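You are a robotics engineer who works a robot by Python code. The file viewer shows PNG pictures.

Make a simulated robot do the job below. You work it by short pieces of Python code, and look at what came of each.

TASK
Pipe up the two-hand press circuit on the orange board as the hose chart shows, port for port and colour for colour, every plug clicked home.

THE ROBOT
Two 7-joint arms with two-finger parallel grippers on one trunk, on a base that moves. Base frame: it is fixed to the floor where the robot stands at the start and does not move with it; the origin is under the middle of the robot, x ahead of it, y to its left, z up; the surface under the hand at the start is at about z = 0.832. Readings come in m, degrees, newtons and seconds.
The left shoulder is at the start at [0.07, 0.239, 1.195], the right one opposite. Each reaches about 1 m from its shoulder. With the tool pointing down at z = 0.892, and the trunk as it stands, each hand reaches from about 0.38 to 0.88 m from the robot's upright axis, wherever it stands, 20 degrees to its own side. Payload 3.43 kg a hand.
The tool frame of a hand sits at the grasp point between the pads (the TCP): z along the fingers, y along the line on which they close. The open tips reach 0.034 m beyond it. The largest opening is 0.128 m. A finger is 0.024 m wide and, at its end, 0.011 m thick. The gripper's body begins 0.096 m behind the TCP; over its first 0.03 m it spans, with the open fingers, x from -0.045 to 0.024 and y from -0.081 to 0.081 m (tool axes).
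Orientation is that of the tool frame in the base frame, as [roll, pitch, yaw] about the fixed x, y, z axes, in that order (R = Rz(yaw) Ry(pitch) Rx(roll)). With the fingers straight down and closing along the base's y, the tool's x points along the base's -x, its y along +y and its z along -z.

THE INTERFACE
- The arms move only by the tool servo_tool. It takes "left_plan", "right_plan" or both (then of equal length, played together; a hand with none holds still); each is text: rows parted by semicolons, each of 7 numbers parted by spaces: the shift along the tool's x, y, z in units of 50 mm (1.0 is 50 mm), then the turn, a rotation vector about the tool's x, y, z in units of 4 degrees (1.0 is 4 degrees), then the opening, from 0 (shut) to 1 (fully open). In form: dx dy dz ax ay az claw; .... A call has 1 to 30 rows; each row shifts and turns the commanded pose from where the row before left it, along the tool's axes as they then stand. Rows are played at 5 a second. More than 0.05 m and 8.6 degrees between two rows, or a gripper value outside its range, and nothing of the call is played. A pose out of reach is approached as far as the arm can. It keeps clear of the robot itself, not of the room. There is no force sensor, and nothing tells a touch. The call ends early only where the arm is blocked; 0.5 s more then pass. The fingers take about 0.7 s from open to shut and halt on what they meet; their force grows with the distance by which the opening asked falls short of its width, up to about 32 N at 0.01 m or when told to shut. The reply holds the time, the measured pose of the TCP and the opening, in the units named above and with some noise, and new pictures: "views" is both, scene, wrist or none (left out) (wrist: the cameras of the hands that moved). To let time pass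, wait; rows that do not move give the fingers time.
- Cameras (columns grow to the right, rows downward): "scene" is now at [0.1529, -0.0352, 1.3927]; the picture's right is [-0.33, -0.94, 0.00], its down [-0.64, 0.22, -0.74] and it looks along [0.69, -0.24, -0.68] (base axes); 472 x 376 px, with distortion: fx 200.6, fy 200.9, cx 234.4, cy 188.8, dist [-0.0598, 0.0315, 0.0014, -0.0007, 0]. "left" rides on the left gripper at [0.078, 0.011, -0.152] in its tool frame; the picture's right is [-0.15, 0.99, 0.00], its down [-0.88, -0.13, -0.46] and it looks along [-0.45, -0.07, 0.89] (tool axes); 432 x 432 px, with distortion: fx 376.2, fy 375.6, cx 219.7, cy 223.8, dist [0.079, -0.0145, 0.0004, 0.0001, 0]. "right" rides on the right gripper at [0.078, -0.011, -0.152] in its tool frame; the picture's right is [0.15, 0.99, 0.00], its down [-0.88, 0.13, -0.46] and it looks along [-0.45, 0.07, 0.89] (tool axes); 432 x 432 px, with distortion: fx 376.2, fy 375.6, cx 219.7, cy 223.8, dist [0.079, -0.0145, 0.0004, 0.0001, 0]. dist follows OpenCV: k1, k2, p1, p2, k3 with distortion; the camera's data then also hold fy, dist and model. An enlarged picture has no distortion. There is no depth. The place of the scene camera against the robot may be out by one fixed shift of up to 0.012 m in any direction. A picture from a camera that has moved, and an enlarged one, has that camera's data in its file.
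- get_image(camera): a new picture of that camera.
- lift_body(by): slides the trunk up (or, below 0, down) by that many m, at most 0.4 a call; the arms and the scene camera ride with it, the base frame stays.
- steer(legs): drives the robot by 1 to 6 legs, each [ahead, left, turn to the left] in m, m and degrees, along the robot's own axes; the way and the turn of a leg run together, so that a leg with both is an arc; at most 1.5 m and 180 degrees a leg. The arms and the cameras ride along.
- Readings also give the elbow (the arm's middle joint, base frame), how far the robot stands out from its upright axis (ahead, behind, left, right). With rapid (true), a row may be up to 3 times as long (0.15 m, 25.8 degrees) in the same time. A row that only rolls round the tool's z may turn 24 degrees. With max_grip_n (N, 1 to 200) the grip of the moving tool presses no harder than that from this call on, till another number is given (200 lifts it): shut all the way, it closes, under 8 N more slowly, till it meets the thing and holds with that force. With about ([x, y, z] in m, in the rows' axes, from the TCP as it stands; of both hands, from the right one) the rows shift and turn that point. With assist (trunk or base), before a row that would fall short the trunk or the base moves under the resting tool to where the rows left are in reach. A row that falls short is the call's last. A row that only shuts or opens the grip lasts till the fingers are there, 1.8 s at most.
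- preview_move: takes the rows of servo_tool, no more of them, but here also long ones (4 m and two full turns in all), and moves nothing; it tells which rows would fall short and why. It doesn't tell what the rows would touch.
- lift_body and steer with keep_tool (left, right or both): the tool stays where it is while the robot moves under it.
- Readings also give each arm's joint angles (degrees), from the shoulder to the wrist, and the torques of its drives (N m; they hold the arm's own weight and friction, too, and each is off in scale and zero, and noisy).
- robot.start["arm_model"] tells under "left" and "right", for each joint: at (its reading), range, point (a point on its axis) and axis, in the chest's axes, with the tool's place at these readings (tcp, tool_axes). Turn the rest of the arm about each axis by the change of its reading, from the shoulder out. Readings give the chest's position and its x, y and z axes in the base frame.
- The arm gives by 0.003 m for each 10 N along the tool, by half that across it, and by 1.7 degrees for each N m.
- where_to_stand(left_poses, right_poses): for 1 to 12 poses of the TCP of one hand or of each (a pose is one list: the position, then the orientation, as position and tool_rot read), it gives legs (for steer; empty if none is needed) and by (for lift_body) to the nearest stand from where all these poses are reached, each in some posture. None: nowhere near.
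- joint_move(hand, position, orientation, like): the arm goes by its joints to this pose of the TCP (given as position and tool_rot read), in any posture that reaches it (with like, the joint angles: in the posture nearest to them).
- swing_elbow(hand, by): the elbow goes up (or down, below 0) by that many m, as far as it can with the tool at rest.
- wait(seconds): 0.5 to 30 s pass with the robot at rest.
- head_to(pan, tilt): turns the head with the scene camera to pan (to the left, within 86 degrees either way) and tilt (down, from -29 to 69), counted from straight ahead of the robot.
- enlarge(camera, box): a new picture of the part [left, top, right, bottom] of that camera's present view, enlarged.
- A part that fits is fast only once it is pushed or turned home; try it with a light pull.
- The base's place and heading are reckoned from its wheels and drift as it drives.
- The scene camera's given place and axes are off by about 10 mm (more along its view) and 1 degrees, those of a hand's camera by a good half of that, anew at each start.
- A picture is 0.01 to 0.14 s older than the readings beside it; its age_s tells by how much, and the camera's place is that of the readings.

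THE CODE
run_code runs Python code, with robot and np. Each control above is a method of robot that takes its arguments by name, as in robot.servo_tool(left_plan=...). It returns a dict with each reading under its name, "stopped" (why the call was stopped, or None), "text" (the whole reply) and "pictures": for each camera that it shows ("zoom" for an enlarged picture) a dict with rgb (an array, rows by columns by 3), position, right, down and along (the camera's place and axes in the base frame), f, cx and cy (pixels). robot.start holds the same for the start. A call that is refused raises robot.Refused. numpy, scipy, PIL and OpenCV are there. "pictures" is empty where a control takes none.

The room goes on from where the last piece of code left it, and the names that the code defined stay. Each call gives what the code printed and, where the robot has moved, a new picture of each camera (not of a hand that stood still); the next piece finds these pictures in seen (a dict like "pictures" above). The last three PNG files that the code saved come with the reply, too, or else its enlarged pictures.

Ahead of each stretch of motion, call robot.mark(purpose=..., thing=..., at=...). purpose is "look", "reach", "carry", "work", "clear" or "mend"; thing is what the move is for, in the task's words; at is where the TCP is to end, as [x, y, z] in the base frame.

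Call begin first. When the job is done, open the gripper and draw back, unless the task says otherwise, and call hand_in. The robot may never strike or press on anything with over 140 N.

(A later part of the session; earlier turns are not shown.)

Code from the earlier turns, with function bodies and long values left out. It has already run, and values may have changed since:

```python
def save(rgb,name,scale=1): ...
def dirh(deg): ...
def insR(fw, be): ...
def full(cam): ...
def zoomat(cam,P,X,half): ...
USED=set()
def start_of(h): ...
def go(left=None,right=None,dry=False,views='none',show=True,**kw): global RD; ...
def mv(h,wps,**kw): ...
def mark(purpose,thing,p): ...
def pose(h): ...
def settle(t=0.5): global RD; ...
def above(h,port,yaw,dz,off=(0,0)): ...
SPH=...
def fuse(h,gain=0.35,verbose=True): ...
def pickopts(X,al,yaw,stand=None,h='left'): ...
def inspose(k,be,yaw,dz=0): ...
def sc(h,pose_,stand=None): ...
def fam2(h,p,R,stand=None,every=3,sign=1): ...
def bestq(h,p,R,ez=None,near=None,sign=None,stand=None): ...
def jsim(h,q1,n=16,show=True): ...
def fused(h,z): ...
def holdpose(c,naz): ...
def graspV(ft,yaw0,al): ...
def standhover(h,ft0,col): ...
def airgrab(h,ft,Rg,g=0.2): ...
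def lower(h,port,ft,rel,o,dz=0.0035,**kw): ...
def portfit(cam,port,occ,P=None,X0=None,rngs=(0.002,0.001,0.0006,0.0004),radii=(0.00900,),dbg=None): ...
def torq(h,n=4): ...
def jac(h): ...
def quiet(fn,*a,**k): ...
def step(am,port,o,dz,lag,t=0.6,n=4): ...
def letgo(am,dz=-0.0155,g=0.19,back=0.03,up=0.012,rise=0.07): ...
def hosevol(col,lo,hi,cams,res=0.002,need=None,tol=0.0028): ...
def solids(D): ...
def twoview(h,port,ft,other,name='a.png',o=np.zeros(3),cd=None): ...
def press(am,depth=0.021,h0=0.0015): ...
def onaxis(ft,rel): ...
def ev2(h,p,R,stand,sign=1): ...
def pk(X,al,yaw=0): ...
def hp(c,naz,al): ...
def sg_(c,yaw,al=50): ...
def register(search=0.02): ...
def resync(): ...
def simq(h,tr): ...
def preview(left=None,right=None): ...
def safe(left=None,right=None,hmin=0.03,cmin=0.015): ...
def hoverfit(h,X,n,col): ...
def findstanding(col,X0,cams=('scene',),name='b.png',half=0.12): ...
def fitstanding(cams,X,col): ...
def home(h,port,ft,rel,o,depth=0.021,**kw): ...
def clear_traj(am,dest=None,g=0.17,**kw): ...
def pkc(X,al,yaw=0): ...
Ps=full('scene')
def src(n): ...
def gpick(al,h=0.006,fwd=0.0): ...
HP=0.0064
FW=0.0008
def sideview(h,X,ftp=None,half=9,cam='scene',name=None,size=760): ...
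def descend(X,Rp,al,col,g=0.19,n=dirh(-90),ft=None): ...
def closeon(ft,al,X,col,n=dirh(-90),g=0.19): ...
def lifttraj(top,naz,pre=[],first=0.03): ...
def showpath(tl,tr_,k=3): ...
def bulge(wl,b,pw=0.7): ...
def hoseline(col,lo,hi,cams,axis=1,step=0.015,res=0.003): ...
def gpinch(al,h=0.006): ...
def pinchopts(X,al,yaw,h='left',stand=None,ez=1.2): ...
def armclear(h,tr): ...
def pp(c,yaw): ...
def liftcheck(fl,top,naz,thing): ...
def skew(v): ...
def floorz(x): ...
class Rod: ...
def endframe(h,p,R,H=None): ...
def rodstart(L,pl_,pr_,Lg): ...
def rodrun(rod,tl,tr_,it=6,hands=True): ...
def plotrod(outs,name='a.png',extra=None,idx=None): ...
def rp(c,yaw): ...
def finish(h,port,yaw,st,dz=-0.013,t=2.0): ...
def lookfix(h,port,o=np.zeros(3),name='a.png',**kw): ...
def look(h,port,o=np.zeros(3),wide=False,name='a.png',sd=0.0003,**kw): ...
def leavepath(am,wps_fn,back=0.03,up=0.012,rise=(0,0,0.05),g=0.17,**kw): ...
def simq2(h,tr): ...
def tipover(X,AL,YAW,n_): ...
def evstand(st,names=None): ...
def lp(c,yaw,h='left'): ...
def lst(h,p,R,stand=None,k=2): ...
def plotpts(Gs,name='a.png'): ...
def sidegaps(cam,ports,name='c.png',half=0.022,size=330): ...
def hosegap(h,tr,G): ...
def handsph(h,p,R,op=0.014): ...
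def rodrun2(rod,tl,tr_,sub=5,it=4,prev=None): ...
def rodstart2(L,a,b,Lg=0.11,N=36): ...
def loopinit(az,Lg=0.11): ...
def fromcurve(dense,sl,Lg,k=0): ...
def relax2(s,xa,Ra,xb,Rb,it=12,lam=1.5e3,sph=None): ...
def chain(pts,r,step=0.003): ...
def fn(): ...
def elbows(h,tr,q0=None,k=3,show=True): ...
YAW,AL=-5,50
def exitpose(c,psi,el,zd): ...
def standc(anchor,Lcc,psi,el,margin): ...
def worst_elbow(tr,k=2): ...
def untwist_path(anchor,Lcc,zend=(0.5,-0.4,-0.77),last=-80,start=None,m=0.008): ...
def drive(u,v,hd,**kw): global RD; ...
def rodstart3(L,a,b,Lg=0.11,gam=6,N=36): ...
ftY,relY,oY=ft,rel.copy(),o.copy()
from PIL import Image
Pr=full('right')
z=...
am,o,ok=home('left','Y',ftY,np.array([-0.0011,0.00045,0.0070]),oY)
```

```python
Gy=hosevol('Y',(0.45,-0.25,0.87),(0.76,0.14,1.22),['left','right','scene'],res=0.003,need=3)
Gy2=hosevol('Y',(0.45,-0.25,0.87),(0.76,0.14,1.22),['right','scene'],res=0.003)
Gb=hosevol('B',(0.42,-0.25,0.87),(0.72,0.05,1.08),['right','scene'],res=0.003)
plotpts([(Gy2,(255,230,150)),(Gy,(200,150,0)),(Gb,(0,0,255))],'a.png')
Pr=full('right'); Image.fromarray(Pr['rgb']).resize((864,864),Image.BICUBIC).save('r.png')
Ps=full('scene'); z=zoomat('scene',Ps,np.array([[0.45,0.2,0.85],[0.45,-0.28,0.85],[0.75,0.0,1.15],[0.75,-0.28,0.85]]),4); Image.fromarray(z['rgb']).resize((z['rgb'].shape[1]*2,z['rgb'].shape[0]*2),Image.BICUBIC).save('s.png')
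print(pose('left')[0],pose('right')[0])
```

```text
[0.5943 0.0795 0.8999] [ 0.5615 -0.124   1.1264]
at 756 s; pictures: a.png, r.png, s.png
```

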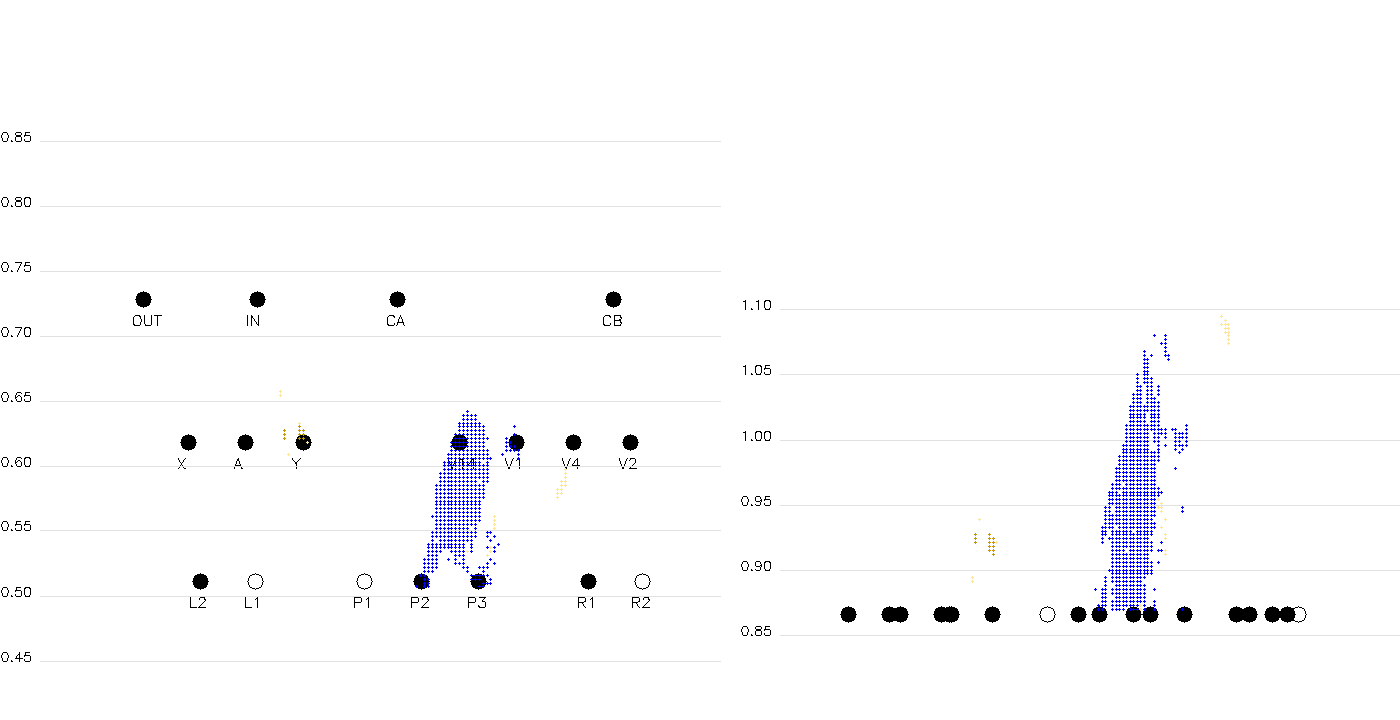

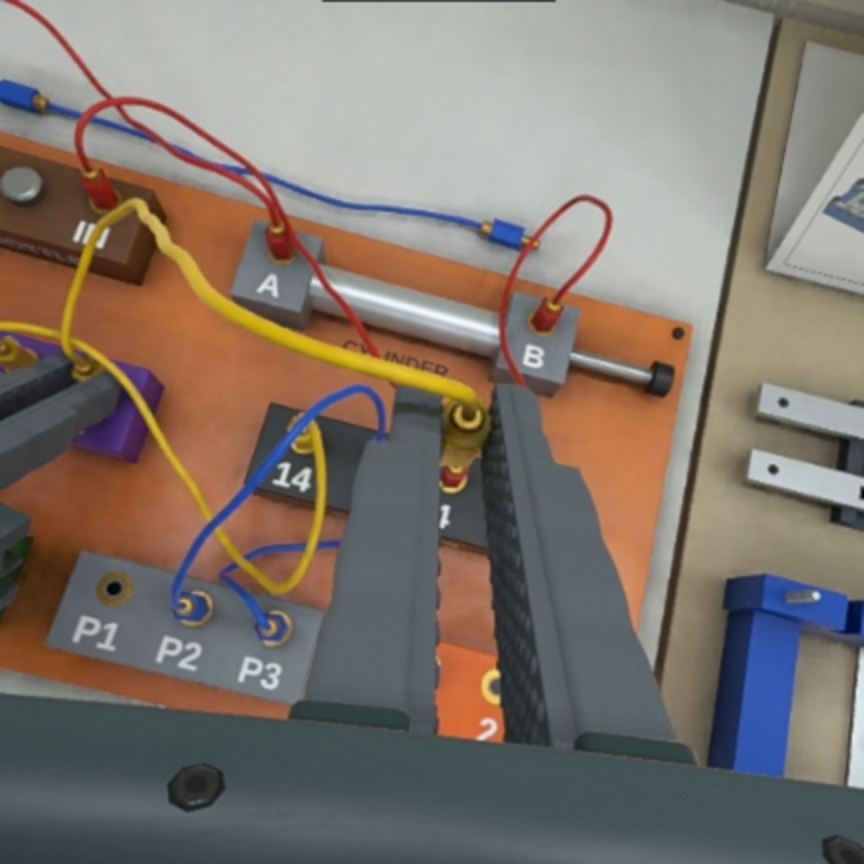

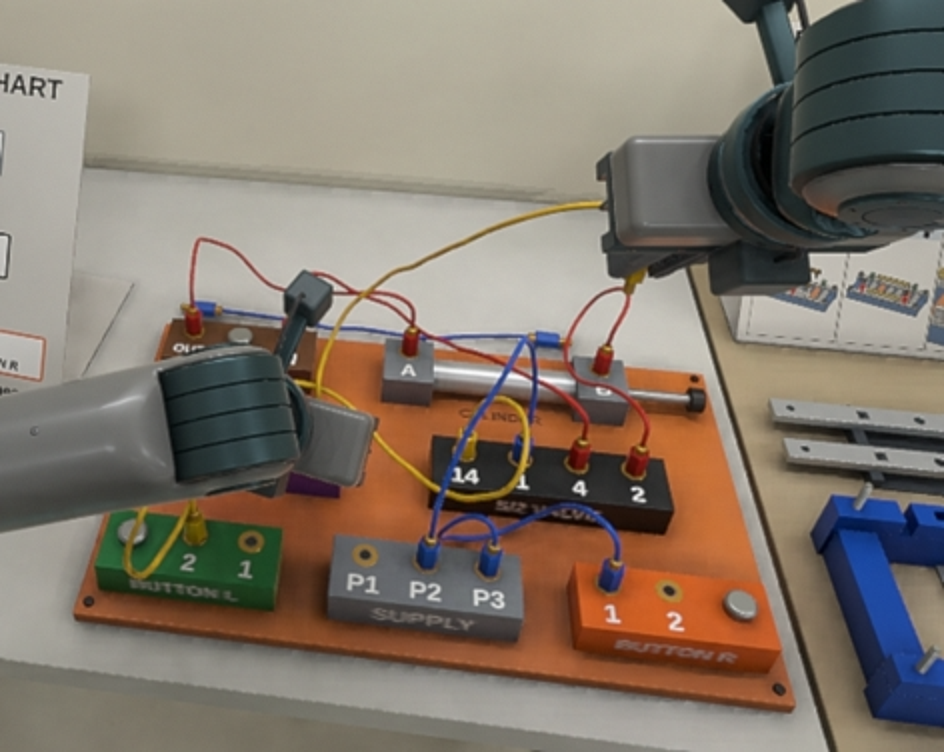

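```python
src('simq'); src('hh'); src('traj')
tl=clear_traj(am,[(np.array([0.52,0.095,0.99]),insR(dirh(-12),45),0.17),(np.array([0.51,0.10,1.09]),insR(dirh(-14),42),0.17)],back=0.042,up=0.014,g=0.17)
for yaw in (-15,-5,5,15):
    p1,R1=above('right','R2',yaw,0.011); 
    wr=[rp((0.535,-0.175,1.03),(8+yaw)/2),(p1+[0,0,0.04],R1,0.0),(p1,R1,0.0,0.6)]
    tr_=mv('right',wr,v=0.13,w=25,smooth=0.5)
    print('yaw',yaw,len(tl),len(tr_)); safe(tl,tr_)
```

```text
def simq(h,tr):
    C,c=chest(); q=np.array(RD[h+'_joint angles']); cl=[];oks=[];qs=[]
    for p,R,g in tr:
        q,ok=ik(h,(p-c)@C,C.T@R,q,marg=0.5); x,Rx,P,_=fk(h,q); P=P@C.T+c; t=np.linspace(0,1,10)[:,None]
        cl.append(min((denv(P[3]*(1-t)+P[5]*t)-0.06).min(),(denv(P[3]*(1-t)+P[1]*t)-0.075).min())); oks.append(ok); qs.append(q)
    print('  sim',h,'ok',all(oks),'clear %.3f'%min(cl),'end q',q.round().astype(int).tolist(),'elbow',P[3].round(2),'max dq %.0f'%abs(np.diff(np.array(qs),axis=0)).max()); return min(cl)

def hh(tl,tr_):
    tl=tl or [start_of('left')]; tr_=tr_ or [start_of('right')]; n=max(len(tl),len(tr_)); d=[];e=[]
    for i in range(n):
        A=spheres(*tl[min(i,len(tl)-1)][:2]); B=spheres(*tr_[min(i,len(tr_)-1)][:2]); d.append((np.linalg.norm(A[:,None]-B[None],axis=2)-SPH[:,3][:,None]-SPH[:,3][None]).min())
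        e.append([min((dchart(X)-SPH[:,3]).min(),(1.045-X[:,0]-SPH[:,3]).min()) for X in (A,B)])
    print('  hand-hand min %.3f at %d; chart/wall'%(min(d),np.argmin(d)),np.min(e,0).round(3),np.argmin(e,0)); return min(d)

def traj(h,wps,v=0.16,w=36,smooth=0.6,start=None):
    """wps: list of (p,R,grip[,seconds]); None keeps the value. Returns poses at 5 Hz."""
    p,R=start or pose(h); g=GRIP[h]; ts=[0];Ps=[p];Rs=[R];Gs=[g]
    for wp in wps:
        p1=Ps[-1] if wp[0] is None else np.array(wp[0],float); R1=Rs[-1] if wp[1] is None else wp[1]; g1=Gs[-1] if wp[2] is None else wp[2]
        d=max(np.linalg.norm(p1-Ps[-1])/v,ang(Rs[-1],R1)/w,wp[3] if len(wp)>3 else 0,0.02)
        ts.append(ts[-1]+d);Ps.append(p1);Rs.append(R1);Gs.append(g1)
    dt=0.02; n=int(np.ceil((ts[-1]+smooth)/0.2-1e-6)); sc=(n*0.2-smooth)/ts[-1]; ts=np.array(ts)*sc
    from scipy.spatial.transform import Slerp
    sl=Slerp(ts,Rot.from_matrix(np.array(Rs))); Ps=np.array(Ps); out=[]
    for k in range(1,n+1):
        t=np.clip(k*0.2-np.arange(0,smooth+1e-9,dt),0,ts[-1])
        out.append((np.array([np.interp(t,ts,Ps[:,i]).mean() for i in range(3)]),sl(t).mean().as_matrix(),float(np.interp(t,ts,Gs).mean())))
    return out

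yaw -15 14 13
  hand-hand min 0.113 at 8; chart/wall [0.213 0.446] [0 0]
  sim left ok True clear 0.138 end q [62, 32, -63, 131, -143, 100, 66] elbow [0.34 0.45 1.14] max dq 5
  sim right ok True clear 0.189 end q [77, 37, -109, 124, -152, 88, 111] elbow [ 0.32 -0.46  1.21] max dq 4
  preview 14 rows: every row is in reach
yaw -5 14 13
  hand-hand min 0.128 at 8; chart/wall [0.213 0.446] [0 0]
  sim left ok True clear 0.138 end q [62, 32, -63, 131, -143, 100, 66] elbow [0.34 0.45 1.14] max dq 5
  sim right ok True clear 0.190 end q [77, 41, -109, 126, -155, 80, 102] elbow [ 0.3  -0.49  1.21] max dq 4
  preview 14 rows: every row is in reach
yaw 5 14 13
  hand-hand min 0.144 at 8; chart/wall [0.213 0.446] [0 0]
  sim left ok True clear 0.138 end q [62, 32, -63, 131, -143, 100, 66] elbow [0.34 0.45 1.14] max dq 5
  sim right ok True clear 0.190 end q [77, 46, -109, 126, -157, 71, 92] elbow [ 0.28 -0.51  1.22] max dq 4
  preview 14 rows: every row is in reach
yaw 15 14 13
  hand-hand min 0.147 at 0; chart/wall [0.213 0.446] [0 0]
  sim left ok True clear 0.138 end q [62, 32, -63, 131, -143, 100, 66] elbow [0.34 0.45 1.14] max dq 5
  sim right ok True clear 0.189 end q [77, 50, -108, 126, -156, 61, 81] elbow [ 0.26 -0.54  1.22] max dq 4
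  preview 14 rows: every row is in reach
at 756 s; pictures: scene
```

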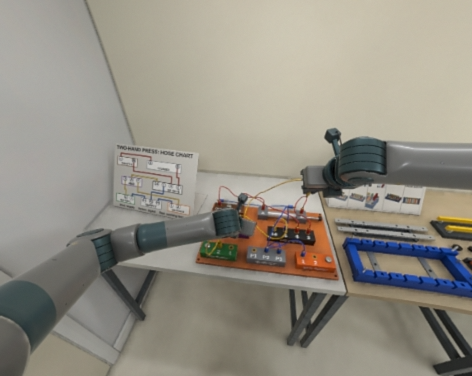

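```python
yaw=0
p1,R1=above('right','R2',yaw,0.011)
wr=[rp((0.535,-0.175,1.03),(8+yaw)/2),(p1+[0,0,0.04],R1,0.0),(p1,R1,0.0,0.6)]
tr_=mv('right',wr,v=0.12,w=25,smooth=0.5)
tr_=[start_of('right')+(0.0,)]*2+tr_
if safe(tl,tr_):
    mark('carry','yellow plug to port 2 of Button R',p1)
    go(left=tl,right=tr_); settle(); fuse('right',0.5)
    ft,rel,o=look('right','R2')
```

```text
hand-hand min 0.136 at 9; chart/wall [0.213 0.443] [0 0]
  sim left ok True clear 0.138 end q [62, 32, -63, 131, -143, 100, 66] elbow [0.34 0.45 1.14] max dq 5
  sim right ok True clear 0.191 end q [77, 44, -109, 126, -156, 76, 97] elbow [ 0.29 -0.5   1.21] max dq 3
  preview 16 rows: every row is in reach
  left at [0.51   0.1016 1.0912] err mm [-0.   1.6  1.2] deg [ 0.21 -0.11 -0.11] op 0.0215 q [63, 32, -63, 132, -142, 101, 67] elb [0.34 0.45 1.14]
  right at [ 0.491  -0.1865  0.9271] err mm [-2.  -0.1 -0.1] deg [ 0.21 -0.11 -0.21] op 0.0128 q [77, 44, -109, 127, -157, 76, 98] elb [ 0.29 -0.5   1.21]
  fuse right cam [-1.9 -0.1 -0.1] read [-0.1  0.1  0. ] deg [ 0.23 -0.11 -0.21]
   right c [-3.1 -0.  32.1] alpha 49.9 side -0.4 roll 0.1 score 0.55 op 0.0128
   rings [('R2', 0.33, 0.88)] res [-0.  0.] sd [0.52 0.26 2.  ]
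   board [-1.1 -0.5  0. ] NOSE rel port mm [-0.73  0.6  10.89] axis tilt [0.1 0.2]
at 761 s; pictures: scene, right, left, a.png
```

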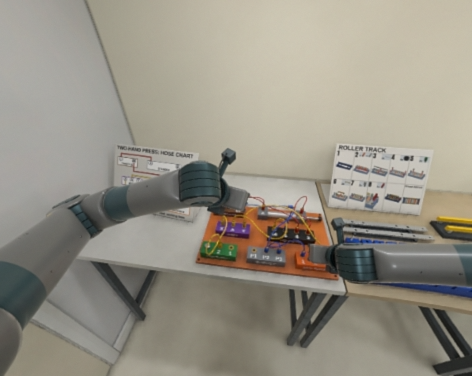

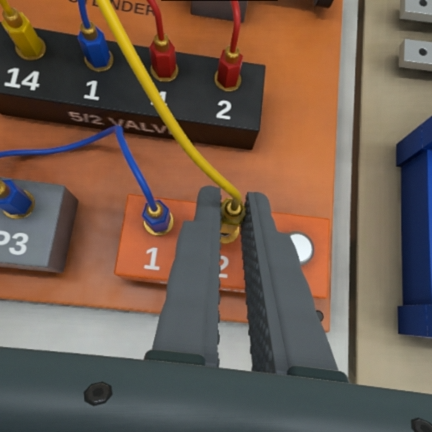

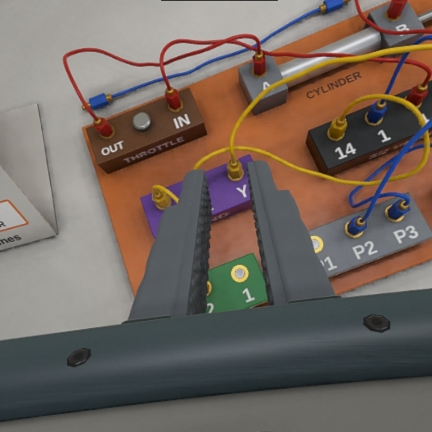

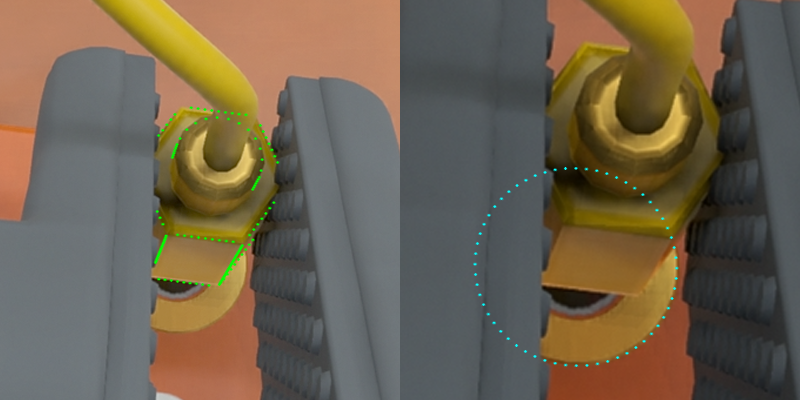

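```python
ft,rel,o=lower('right','R2',ft,rel,o,dz=0.004)
```

```text
right c [-3.1  0.  32.1] alpha 49.9 side -0.1 roll 0.8 score 0.50 op 0.0128
   rings [('R2', 0.28, 0.84)] res [0. 0.] sd [0.51 0.27 2.  ]
   board [-0.8  1.4  0. ] NOSE rel port mm [ 0.29 -1.1   4.43] axis tilt [-0.4 -0.5]
at 762 s; pictures: scene, right, a.png
```

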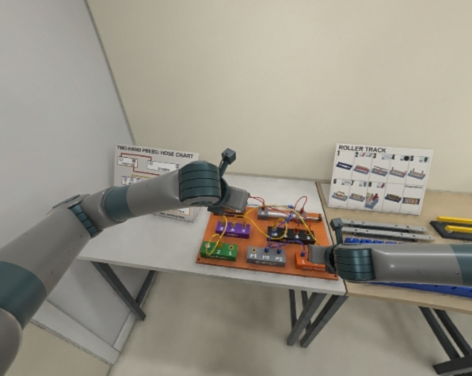

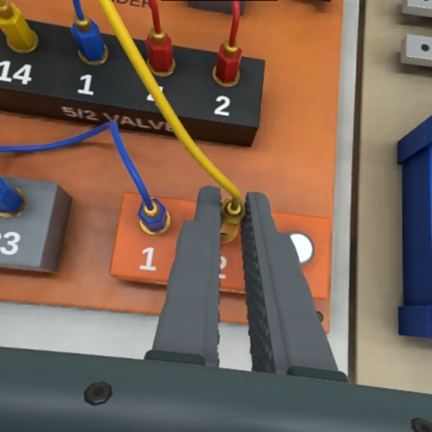

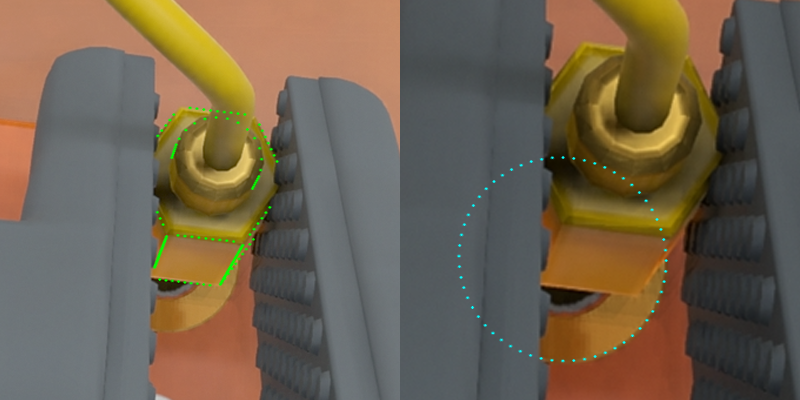

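```python
ft,rel,o=look('right','R2',o,name=None)
am,o,ok=home('right','R2',ft,rel*[1,0.85,1],o)
```

```text
right c [-3.1  0.  32.1] alpha 49.8 side -0.1 roll 0.6 score 0.50 op 0.0128
   rings [('R2', 0.28, 0.87)] res [-0.  0.] sd [0.51 0.27 2.  ]
   board [-0.8  1.4  0. ] NOSE rel port mm [ 0.25 -1.11  4.43] axis tilt [-0.4 -0.6]
   right c [-3.   0.  32.1] alpha 50.1 side 0.1 roll 0.5 score 0.55 op 0.0128
   rings [('R2', 0.22, 0.76)] res [ 0. -0.] sd [0.57 0.31 2.  ]
   board [-0.   0.4  0. ] NOSE rel port mm [  0.62   0.05 -15.5 ] axis tilt [ 0.2 -0.7]
   depth if on the port axis -13.6 mm (view 16 deg)
   right c [-3.   0.  32.1] alpha 50.0 side -0.0 roll 0.8 score 0.57 op 0.0128
   rings [('R2', 0.22, 0.62)] res [0. 0.] sd [0.56 0.31 2.  ]
   board [-0.5  0.5  0. ] NOSE rel port mm [  0.36   0.15 -14.51] axis tilt [-0.1 -0.7]
   depth if on the port axis -13.5 mm (view 16 deg)
   rose mm [0.1 1. ]
PRESSED
at 767 s; pictures: scene, right, a.png
```

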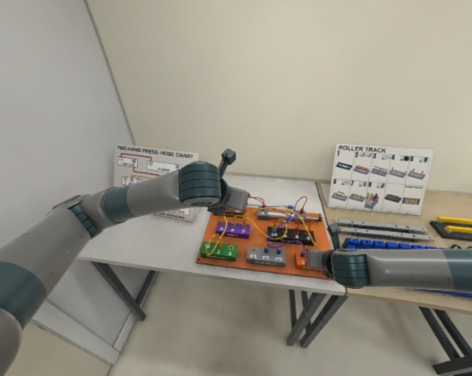

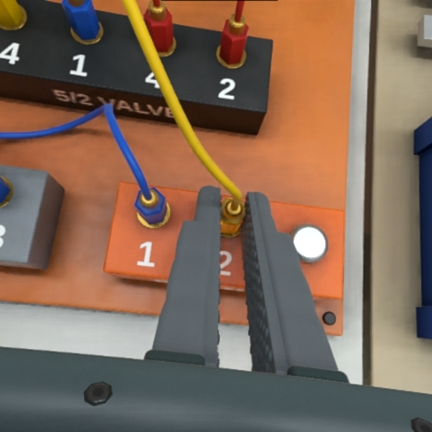

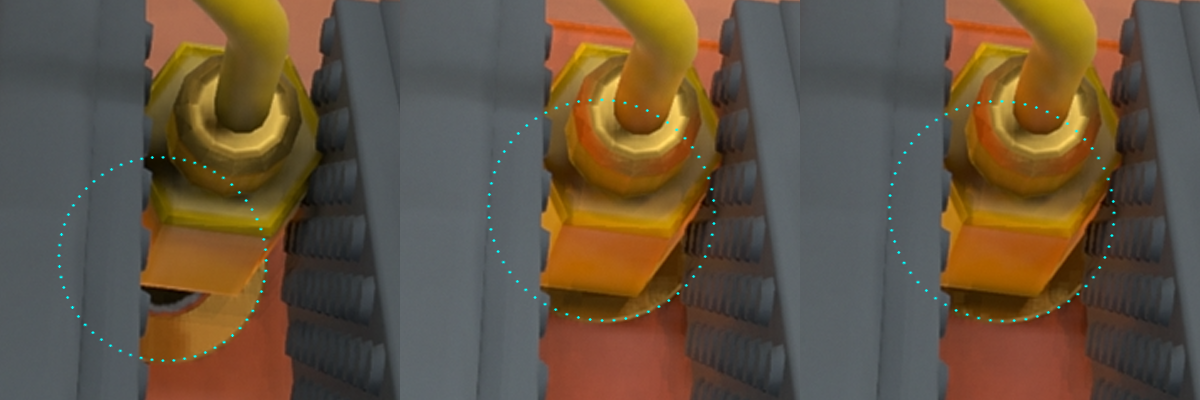

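```python
am.rose=(0.0001,0); amR2=am
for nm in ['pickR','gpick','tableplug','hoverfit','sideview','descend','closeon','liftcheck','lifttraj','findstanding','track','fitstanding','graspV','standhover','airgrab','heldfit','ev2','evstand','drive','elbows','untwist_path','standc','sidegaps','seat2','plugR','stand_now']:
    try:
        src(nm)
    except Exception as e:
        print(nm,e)
print(AL,HP,FW,YAW)
```

```text
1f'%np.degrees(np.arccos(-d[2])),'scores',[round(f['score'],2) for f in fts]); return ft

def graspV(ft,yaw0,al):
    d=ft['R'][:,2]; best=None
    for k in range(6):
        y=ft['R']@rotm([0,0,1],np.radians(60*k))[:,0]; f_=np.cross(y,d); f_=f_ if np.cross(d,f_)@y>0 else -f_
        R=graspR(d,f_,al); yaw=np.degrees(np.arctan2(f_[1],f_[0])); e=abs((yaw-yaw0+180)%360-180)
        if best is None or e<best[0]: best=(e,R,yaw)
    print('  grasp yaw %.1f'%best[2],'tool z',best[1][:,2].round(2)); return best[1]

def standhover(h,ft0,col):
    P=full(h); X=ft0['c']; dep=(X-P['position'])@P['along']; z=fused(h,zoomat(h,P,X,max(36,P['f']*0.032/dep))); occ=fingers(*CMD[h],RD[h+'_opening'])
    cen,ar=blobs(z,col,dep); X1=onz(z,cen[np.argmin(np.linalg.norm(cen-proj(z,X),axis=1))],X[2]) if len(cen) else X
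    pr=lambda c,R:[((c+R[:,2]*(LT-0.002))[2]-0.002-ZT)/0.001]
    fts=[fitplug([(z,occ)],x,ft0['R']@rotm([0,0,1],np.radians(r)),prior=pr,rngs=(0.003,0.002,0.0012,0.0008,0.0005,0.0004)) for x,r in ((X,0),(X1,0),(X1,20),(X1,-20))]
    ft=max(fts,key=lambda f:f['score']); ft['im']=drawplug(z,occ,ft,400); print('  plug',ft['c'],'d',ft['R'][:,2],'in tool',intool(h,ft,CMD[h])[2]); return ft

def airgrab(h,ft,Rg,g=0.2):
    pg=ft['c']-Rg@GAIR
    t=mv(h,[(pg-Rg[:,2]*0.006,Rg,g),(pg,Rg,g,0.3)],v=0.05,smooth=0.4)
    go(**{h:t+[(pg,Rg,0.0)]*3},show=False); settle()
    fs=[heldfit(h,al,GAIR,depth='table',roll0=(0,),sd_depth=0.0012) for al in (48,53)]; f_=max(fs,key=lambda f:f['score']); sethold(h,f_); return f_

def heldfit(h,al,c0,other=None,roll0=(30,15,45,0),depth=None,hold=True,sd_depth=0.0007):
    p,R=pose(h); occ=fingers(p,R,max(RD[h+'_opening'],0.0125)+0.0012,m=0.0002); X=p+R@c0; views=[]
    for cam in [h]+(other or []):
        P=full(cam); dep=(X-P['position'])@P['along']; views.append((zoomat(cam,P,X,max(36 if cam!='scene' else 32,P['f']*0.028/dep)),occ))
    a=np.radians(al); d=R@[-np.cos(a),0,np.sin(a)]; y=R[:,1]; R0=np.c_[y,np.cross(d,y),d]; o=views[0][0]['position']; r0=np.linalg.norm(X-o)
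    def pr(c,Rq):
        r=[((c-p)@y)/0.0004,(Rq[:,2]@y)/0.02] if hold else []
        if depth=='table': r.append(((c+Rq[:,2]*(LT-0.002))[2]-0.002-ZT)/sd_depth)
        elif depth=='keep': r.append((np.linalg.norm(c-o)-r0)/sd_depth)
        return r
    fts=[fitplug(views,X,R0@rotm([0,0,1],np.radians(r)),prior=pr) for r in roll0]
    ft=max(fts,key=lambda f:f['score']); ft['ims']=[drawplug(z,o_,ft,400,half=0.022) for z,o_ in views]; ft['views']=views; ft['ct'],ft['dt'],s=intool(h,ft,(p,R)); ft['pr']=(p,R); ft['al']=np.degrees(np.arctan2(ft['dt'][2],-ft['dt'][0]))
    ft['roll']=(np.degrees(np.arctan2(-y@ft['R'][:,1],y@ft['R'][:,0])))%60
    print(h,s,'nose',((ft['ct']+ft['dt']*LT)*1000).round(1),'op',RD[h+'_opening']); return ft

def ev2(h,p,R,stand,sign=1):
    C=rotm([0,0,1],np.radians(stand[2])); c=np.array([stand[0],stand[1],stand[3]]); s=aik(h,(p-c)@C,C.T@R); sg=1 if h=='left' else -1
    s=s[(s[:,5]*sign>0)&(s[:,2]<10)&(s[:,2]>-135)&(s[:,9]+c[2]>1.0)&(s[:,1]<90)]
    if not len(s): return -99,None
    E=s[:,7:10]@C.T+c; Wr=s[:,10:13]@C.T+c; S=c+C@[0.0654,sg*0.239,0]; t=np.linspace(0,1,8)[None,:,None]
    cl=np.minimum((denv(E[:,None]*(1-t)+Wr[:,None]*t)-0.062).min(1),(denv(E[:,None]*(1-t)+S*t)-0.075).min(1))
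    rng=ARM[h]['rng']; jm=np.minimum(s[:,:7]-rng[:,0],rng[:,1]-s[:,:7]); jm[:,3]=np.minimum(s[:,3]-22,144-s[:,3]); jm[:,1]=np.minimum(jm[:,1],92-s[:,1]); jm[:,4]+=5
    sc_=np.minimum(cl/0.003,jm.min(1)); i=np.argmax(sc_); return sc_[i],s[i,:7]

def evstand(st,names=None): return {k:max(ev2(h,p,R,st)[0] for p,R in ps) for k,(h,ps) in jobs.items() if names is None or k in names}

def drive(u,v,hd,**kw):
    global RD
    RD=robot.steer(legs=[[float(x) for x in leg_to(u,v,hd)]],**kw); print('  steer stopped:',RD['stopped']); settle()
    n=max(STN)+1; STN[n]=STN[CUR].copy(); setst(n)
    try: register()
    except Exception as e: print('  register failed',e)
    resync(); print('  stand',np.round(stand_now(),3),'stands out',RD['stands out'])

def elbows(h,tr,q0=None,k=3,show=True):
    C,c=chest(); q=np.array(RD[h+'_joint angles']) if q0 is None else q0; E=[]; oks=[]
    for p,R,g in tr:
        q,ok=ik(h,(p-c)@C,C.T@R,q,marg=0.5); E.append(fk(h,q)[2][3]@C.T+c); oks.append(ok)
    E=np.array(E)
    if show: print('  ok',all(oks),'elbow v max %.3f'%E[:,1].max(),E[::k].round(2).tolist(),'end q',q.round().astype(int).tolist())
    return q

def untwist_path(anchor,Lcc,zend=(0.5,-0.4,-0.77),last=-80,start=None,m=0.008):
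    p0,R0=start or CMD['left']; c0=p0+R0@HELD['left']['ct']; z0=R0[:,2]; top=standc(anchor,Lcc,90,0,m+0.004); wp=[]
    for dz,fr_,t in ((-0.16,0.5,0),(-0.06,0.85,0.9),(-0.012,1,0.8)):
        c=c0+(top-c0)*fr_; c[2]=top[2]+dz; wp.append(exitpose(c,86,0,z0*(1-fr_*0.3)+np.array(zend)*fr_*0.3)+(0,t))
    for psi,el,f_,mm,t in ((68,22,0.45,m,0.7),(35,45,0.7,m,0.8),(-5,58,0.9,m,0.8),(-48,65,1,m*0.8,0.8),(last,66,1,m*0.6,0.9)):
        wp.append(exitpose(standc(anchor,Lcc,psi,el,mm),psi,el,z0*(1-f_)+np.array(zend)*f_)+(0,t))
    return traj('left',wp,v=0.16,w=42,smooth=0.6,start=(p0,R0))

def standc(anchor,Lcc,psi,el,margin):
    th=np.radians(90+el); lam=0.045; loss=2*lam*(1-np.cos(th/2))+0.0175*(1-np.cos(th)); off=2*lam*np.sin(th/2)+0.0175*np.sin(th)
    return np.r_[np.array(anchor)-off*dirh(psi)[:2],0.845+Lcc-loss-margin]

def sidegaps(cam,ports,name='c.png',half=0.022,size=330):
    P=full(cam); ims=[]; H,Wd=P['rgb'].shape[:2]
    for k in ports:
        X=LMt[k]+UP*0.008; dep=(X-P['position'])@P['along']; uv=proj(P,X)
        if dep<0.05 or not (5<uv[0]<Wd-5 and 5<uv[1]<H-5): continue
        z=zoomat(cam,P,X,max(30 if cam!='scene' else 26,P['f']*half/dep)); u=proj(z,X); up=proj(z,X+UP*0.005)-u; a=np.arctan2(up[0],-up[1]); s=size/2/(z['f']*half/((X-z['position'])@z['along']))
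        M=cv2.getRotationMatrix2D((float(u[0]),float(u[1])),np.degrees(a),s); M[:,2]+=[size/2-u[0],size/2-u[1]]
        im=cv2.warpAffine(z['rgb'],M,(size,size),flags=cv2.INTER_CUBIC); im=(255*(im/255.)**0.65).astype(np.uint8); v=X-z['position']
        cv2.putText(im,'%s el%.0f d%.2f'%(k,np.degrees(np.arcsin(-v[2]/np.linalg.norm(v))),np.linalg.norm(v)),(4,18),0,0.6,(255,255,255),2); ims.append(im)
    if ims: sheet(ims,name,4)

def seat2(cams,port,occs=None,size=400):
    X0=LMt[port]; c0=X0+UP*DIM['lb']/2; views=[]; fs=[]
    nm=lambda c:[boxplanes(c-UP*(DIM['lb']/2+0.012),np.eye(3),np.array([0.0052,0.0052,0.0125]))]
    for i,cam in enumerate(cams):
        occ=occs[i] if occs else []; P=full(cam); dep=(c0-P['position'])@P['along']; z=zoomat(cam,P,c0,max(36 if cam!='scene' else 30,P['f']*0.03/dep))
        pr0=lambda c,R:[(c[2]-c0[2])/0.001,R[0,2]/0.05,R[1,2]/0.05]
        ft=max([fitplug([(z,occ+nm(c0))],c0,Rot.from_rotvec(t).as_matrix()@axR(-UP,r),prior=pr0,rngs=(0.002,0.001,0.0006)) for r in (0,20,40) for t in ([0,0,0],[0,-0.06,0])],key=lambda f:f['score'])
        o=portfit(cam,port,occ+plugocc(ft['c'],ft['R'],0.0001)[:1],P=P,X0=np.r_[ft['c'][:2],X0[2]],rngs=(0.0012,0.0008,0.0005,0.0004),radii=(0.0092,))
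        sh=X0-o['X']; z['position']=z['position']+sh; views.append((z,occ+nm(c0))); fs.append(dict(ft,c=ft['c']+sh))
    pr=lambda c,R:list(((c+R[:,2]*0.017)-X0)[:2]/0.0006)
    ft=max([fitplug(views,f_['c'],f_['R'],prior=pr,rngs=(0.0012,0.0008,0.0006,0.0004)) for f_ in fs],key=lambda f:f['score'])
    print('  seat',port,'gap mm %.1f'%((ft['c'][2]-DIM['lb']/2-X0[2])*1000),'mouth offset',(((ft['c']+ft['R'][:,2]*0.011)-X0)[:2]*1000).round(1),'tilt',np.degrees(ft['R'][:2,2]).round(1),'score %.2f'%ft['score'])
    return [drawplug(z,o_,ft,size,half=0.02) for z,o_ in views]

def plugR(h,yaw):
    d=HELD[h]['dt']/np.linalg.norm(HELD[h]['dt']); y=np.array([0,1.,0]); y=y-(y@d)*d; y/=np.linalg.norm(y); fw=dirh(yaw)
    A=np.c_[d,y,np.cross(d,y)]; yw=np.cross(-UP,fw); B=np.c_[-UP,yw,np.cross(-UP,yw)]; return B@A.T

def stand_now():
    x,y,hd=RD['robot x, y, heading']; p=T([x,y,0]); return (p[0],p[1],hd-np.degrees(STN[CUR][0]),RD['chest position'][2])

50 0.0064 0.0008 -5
at 767 s; pictures: none, as the robot has not moved
```

```python
import linecache,sys
tot=0
for n in range(150,224):
    t=''.join(linecache.getlines('code%d'%n))
    if ("'B'" in t or 'blue' in t) and ('go(' in t or 'drive(' in t or 'airgrab(' in t or 'descend(' in t or 'liftcheck' in t) and tot<14000: print('-----',n); print(t[:1300]); tot+=len(t[:1300])
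```

```text
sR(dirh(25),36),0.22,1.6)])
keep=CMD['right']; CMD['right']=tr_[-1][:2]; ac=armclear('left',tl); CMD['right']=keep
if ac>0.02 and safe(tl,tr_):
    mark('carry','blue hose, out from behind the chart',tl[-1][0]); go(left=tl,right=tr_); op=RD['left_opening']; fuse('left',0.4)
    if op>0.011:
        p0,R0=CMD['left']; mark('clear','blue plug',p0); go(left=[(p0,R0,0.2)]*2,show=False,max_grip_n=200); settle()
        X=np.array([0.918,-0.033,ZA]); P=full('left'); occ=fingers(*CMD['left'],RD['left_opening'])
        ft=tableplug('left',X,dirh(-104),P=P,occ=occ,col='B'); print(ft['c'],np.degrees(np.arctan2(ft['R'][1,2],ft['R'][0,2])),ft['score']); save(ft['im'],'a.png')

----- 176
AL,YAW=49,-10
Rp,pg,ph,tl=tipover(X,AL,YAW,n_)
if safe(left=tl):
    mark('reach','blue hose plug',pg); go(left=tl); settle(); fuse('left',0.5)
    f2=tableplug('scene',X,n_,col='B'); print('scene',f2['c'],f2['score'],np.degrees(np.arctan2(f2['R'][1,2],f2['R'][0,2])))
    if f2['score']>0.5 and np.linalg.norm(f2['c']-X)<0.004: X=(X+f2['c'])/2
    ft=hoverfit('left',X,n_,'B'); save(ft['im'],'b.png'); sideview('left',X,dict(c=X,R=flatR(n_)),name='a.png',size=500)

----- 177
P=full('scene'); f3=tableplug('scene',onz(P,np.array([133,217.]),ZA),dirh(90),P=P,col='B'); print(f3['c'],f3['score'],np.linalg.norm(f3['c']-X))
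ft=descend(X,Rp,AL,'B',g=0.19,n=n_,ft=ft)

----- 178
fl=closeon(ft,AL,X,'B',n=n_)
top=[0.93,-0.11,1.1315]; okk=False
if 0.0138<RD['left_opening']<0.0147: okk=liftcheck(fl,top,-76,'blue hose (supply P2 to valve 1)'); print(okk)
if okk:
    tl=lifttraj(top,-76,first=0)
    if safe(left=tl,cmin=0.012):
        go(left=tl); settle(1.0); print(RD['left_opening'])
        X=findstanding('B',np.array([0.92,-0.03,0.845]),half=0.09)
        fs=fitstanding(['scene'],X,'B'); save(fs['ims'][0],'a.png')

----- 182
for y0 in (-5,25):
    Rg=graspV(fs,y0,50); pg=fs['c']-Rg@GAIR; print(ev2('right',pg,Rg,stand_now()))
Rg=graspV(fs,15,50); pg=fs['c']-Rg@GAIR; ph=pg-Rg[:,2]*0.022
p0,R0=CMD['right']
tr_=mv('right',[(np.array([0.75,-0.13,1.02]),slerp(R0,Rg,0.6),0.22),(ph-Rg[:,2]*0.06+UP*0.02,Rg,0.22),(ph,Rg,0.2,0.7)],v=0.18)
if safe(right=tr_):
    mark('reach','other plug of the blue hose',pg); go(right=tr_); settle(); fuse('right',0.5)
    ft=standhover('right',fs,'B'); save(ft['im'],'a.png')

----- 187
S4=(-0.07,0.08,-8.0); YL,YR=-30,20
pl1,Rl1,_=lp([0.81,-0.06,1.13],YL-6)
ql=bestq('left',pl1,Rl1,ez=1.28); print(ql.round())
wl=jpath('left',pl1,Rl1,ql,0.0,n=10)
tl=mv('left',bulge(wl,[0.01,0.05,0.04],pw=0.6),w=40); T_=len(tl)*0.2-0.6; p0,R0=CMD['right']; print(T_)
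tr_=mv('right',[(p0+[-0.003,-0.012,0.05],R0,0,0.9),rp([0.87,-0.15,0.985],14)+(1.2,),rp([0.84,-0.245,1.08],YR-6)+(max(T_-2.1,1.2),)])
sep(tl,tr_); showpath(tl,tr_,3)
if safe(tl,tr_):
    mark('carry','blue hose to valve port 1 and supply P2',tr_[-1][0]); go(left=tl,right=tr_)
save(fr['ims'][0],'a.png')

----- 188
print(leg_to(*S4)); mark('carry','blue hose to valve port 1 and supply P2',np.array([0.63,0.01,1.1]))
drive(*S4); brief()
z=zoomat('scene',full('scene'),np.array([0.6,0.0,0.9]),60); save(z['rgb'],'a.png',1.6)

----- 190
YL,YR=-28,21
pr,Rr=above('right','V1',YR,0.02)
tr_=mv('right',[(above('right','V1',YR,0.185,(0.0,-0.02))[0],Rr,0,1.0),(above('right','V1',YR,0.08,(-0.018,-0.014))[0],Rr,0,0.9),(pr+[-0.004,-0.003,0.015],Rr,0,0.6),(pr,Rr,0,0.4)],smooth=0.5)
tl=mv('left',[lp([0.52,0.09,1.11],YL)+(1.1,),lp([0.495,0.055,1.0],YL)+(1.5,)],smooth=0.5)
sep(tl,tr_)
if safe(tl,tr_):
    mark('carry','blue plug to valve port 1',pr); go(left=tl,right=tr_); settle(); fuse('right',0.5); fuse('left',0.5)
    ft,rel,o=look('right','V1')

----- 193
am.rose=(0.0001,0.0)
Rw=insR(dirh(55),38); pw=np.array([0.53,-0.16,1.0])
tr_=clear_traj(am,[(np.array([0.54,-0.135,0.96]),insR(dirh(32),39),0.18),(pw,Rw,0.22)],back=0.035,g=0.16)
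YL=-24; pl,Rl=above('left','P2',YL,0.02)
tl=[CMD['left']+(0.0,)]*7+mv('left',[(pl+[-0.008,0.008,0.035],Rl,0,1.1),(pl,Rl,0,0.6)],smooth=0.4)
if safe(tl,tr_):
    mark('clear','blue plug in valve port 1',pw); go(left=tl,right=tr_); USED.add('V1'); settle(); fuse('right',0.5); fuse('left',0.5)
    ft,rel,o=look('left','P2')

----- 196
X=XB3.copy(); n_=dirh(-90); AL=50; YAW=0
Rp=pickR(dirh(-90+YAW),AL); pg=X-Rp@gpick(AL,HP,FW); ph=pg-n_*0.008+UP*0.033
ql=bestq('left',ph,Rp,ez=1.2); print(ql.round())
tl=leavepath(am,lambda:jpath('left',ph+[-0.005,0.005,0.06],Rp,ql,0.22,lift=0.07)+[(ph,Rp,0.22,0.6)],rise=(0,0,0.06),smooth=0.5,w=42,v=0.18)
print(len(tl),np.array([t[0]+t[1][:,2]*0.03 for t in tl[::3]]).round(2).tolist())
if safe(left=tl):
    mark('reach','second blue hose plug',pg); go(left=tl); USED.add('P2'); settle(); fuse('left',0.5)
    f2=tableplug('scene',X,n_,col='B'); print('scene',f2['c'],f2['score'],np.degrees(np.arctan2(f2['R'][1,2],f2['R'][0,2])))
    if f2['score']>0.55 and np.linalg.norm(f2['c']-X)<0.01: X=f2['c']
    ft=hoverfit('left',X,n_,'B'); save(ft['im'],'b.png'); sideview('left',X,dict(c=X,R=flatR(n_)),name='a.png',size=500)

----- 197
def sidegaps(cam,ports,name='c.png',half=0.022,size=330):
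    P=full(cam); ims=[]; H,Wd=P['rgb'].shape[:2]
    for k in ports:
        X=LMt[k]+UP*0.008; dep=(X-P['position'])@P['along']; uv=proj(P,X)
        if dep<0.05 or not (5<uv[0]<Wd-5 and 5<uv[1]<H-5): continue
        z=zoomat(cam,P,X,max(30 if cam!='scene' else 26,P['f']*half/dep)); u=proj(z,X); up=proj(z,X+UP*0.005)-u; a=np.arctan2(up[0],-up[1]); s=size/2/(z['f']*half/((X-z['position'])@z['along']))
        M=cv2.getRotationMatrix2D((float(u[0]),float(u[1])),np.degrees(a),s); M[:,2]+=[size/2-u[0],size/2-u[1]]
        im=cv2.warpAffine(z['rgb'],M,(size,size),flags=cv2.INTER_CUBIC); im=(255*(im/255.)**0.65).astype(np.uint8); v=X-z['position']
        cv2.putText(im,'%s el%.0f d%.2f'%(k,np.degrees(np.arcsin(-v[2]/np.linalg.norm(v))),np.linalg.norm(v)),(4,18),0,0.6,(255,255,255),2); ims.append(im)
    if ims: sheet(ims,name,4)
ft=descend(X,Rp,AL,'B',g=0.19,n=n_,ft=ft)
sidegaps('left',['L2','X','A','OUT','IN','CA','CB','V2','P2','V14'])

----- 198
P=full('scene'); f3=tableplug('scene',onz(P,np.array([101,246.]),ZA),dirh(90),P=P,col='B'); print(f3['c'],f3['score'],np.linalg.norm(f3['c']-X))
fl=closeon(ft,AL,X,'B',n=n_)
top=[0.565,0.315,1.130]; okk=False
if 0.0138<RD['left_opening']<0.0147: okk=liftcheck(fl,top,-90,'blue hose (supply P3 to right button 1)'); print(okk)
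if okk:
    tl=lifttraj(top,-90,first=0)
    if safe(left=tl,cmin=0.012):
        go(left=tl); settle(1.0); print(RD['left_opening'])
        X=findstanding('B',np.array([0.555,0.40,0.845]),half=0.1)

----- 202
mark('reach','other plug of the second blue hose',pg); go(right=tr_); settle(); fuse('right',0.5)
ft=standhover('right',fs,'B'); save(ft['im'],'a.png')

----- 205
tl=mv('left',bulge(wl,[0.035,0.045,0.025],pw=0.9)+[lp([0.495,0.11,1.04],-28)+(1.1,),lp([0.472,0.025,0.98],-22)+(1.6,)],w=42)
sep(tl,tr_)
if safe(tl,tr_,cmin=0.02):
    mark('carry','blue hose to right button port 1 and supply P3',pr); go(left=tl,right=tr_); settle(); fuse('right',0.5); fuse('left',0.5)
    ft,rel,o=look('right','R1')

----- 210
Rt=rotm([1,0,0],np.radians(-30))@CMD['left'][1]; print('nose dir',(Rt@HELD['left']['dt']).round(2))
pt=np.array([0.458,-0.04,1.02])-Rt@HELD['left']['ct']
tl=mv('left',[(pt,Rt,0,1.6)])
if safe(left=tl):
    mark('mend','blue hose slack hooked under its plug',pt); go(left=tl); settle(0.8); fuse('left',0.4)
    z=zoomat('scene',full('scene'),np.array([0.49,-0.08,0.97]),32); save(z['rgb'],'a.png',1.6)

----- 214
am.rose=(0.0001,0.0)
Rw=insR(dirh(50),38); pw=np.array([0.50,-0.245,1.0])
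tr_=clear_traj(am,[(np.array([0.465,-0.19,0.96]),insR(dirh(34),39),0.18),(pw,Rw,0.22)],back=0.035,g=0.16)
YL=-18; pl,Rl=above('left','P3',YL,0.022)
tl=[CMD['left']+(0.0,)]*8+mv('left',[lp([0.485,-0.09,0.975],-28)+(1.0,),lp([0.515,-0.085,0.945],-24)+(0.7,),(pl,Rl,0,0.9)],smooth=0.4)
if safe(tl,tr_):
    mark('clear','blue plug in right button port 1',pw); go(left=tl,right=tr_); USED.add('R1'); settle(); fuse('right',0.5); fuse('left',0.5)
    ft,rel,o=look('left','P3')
at 767 s; pictures: none, as the robot has not moved
```

```python
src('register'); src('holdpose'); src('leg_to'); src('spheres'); print(SPH.round(3))
GR=hosevol('R',(0.62,-0.24,0.895),(0.86,0.26,1.08),['left','scene'],res=0.003,tol=0.0035)
GYr=hosevol('Y',(0.48,-0.2,0.90),(0.72,0.14,1.12),['left','scene'],res=0.003,tol=0.0035)
GBr=hosevol('B',(0.48,-0.16,0.90),(0.70,0.02,1.08),['left','scene'],res=0.003,tol=0.0035)
plotpts([(GR,(220,0,0)),(GYr,(200,150,0)),(GBr,(0,0,255))],'a.png')
Ps=full('scene'); z=zoomat('scene',Ps,np.array([[0.45,0.25,0.85],[0.45,-0.28,0.85],[0.85,0.25,1.0],[0.85,-0.28,0.85]]),4); save(z['rgb'],'s.png',2)
save(full('left')['rgb'],'l.png',2)
```

```text
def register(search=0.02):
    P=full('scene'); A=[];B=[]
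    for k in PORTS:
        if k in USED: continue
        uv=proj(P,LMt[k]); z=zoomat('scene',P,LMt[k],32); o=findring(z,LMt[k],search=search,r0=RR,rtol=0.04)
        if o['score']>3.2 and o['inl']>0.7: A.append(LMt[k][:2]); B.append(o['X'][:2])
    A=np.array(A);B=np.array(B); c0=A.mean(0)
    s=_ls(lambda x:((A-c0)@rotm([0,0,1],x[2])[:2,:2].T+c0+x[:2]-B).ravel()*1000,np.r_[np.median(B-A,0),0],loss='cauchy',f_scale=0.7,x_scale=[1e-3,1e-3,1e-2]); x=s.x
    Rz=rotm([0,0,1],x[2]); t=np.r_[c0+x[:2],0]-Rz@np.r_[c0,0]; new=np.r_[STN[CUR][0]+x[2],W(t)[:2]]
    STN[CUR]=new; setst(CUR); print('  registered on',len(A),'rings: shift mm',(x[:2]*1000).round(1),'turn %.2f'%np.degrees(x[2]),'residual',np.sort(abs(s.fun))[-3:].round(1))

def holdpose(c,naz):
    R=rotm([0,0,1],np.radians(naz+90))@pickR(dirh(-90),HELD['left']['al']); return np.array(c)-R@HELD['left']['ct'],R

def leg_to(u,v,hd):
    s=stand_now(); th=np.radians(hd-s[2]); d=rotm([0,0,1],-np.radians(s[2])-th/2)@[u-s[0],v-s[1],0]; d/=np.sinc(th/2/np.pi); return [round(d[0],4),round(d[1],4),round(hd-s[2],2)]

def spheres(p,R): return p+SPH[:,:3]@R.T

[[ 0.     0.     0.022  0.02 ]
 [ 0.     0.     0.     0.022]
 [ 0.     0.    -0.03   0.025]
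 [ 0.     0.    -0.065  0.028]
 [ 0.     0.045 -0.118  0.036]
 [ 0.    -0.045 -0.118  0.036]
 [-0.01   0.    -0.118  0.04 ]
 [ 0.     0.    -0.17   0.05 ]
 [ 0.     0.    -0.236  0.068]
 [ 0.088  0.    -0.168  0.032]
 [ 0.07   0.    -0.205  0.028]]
at 767 s; pictures: a.png, s.png, l.png
```

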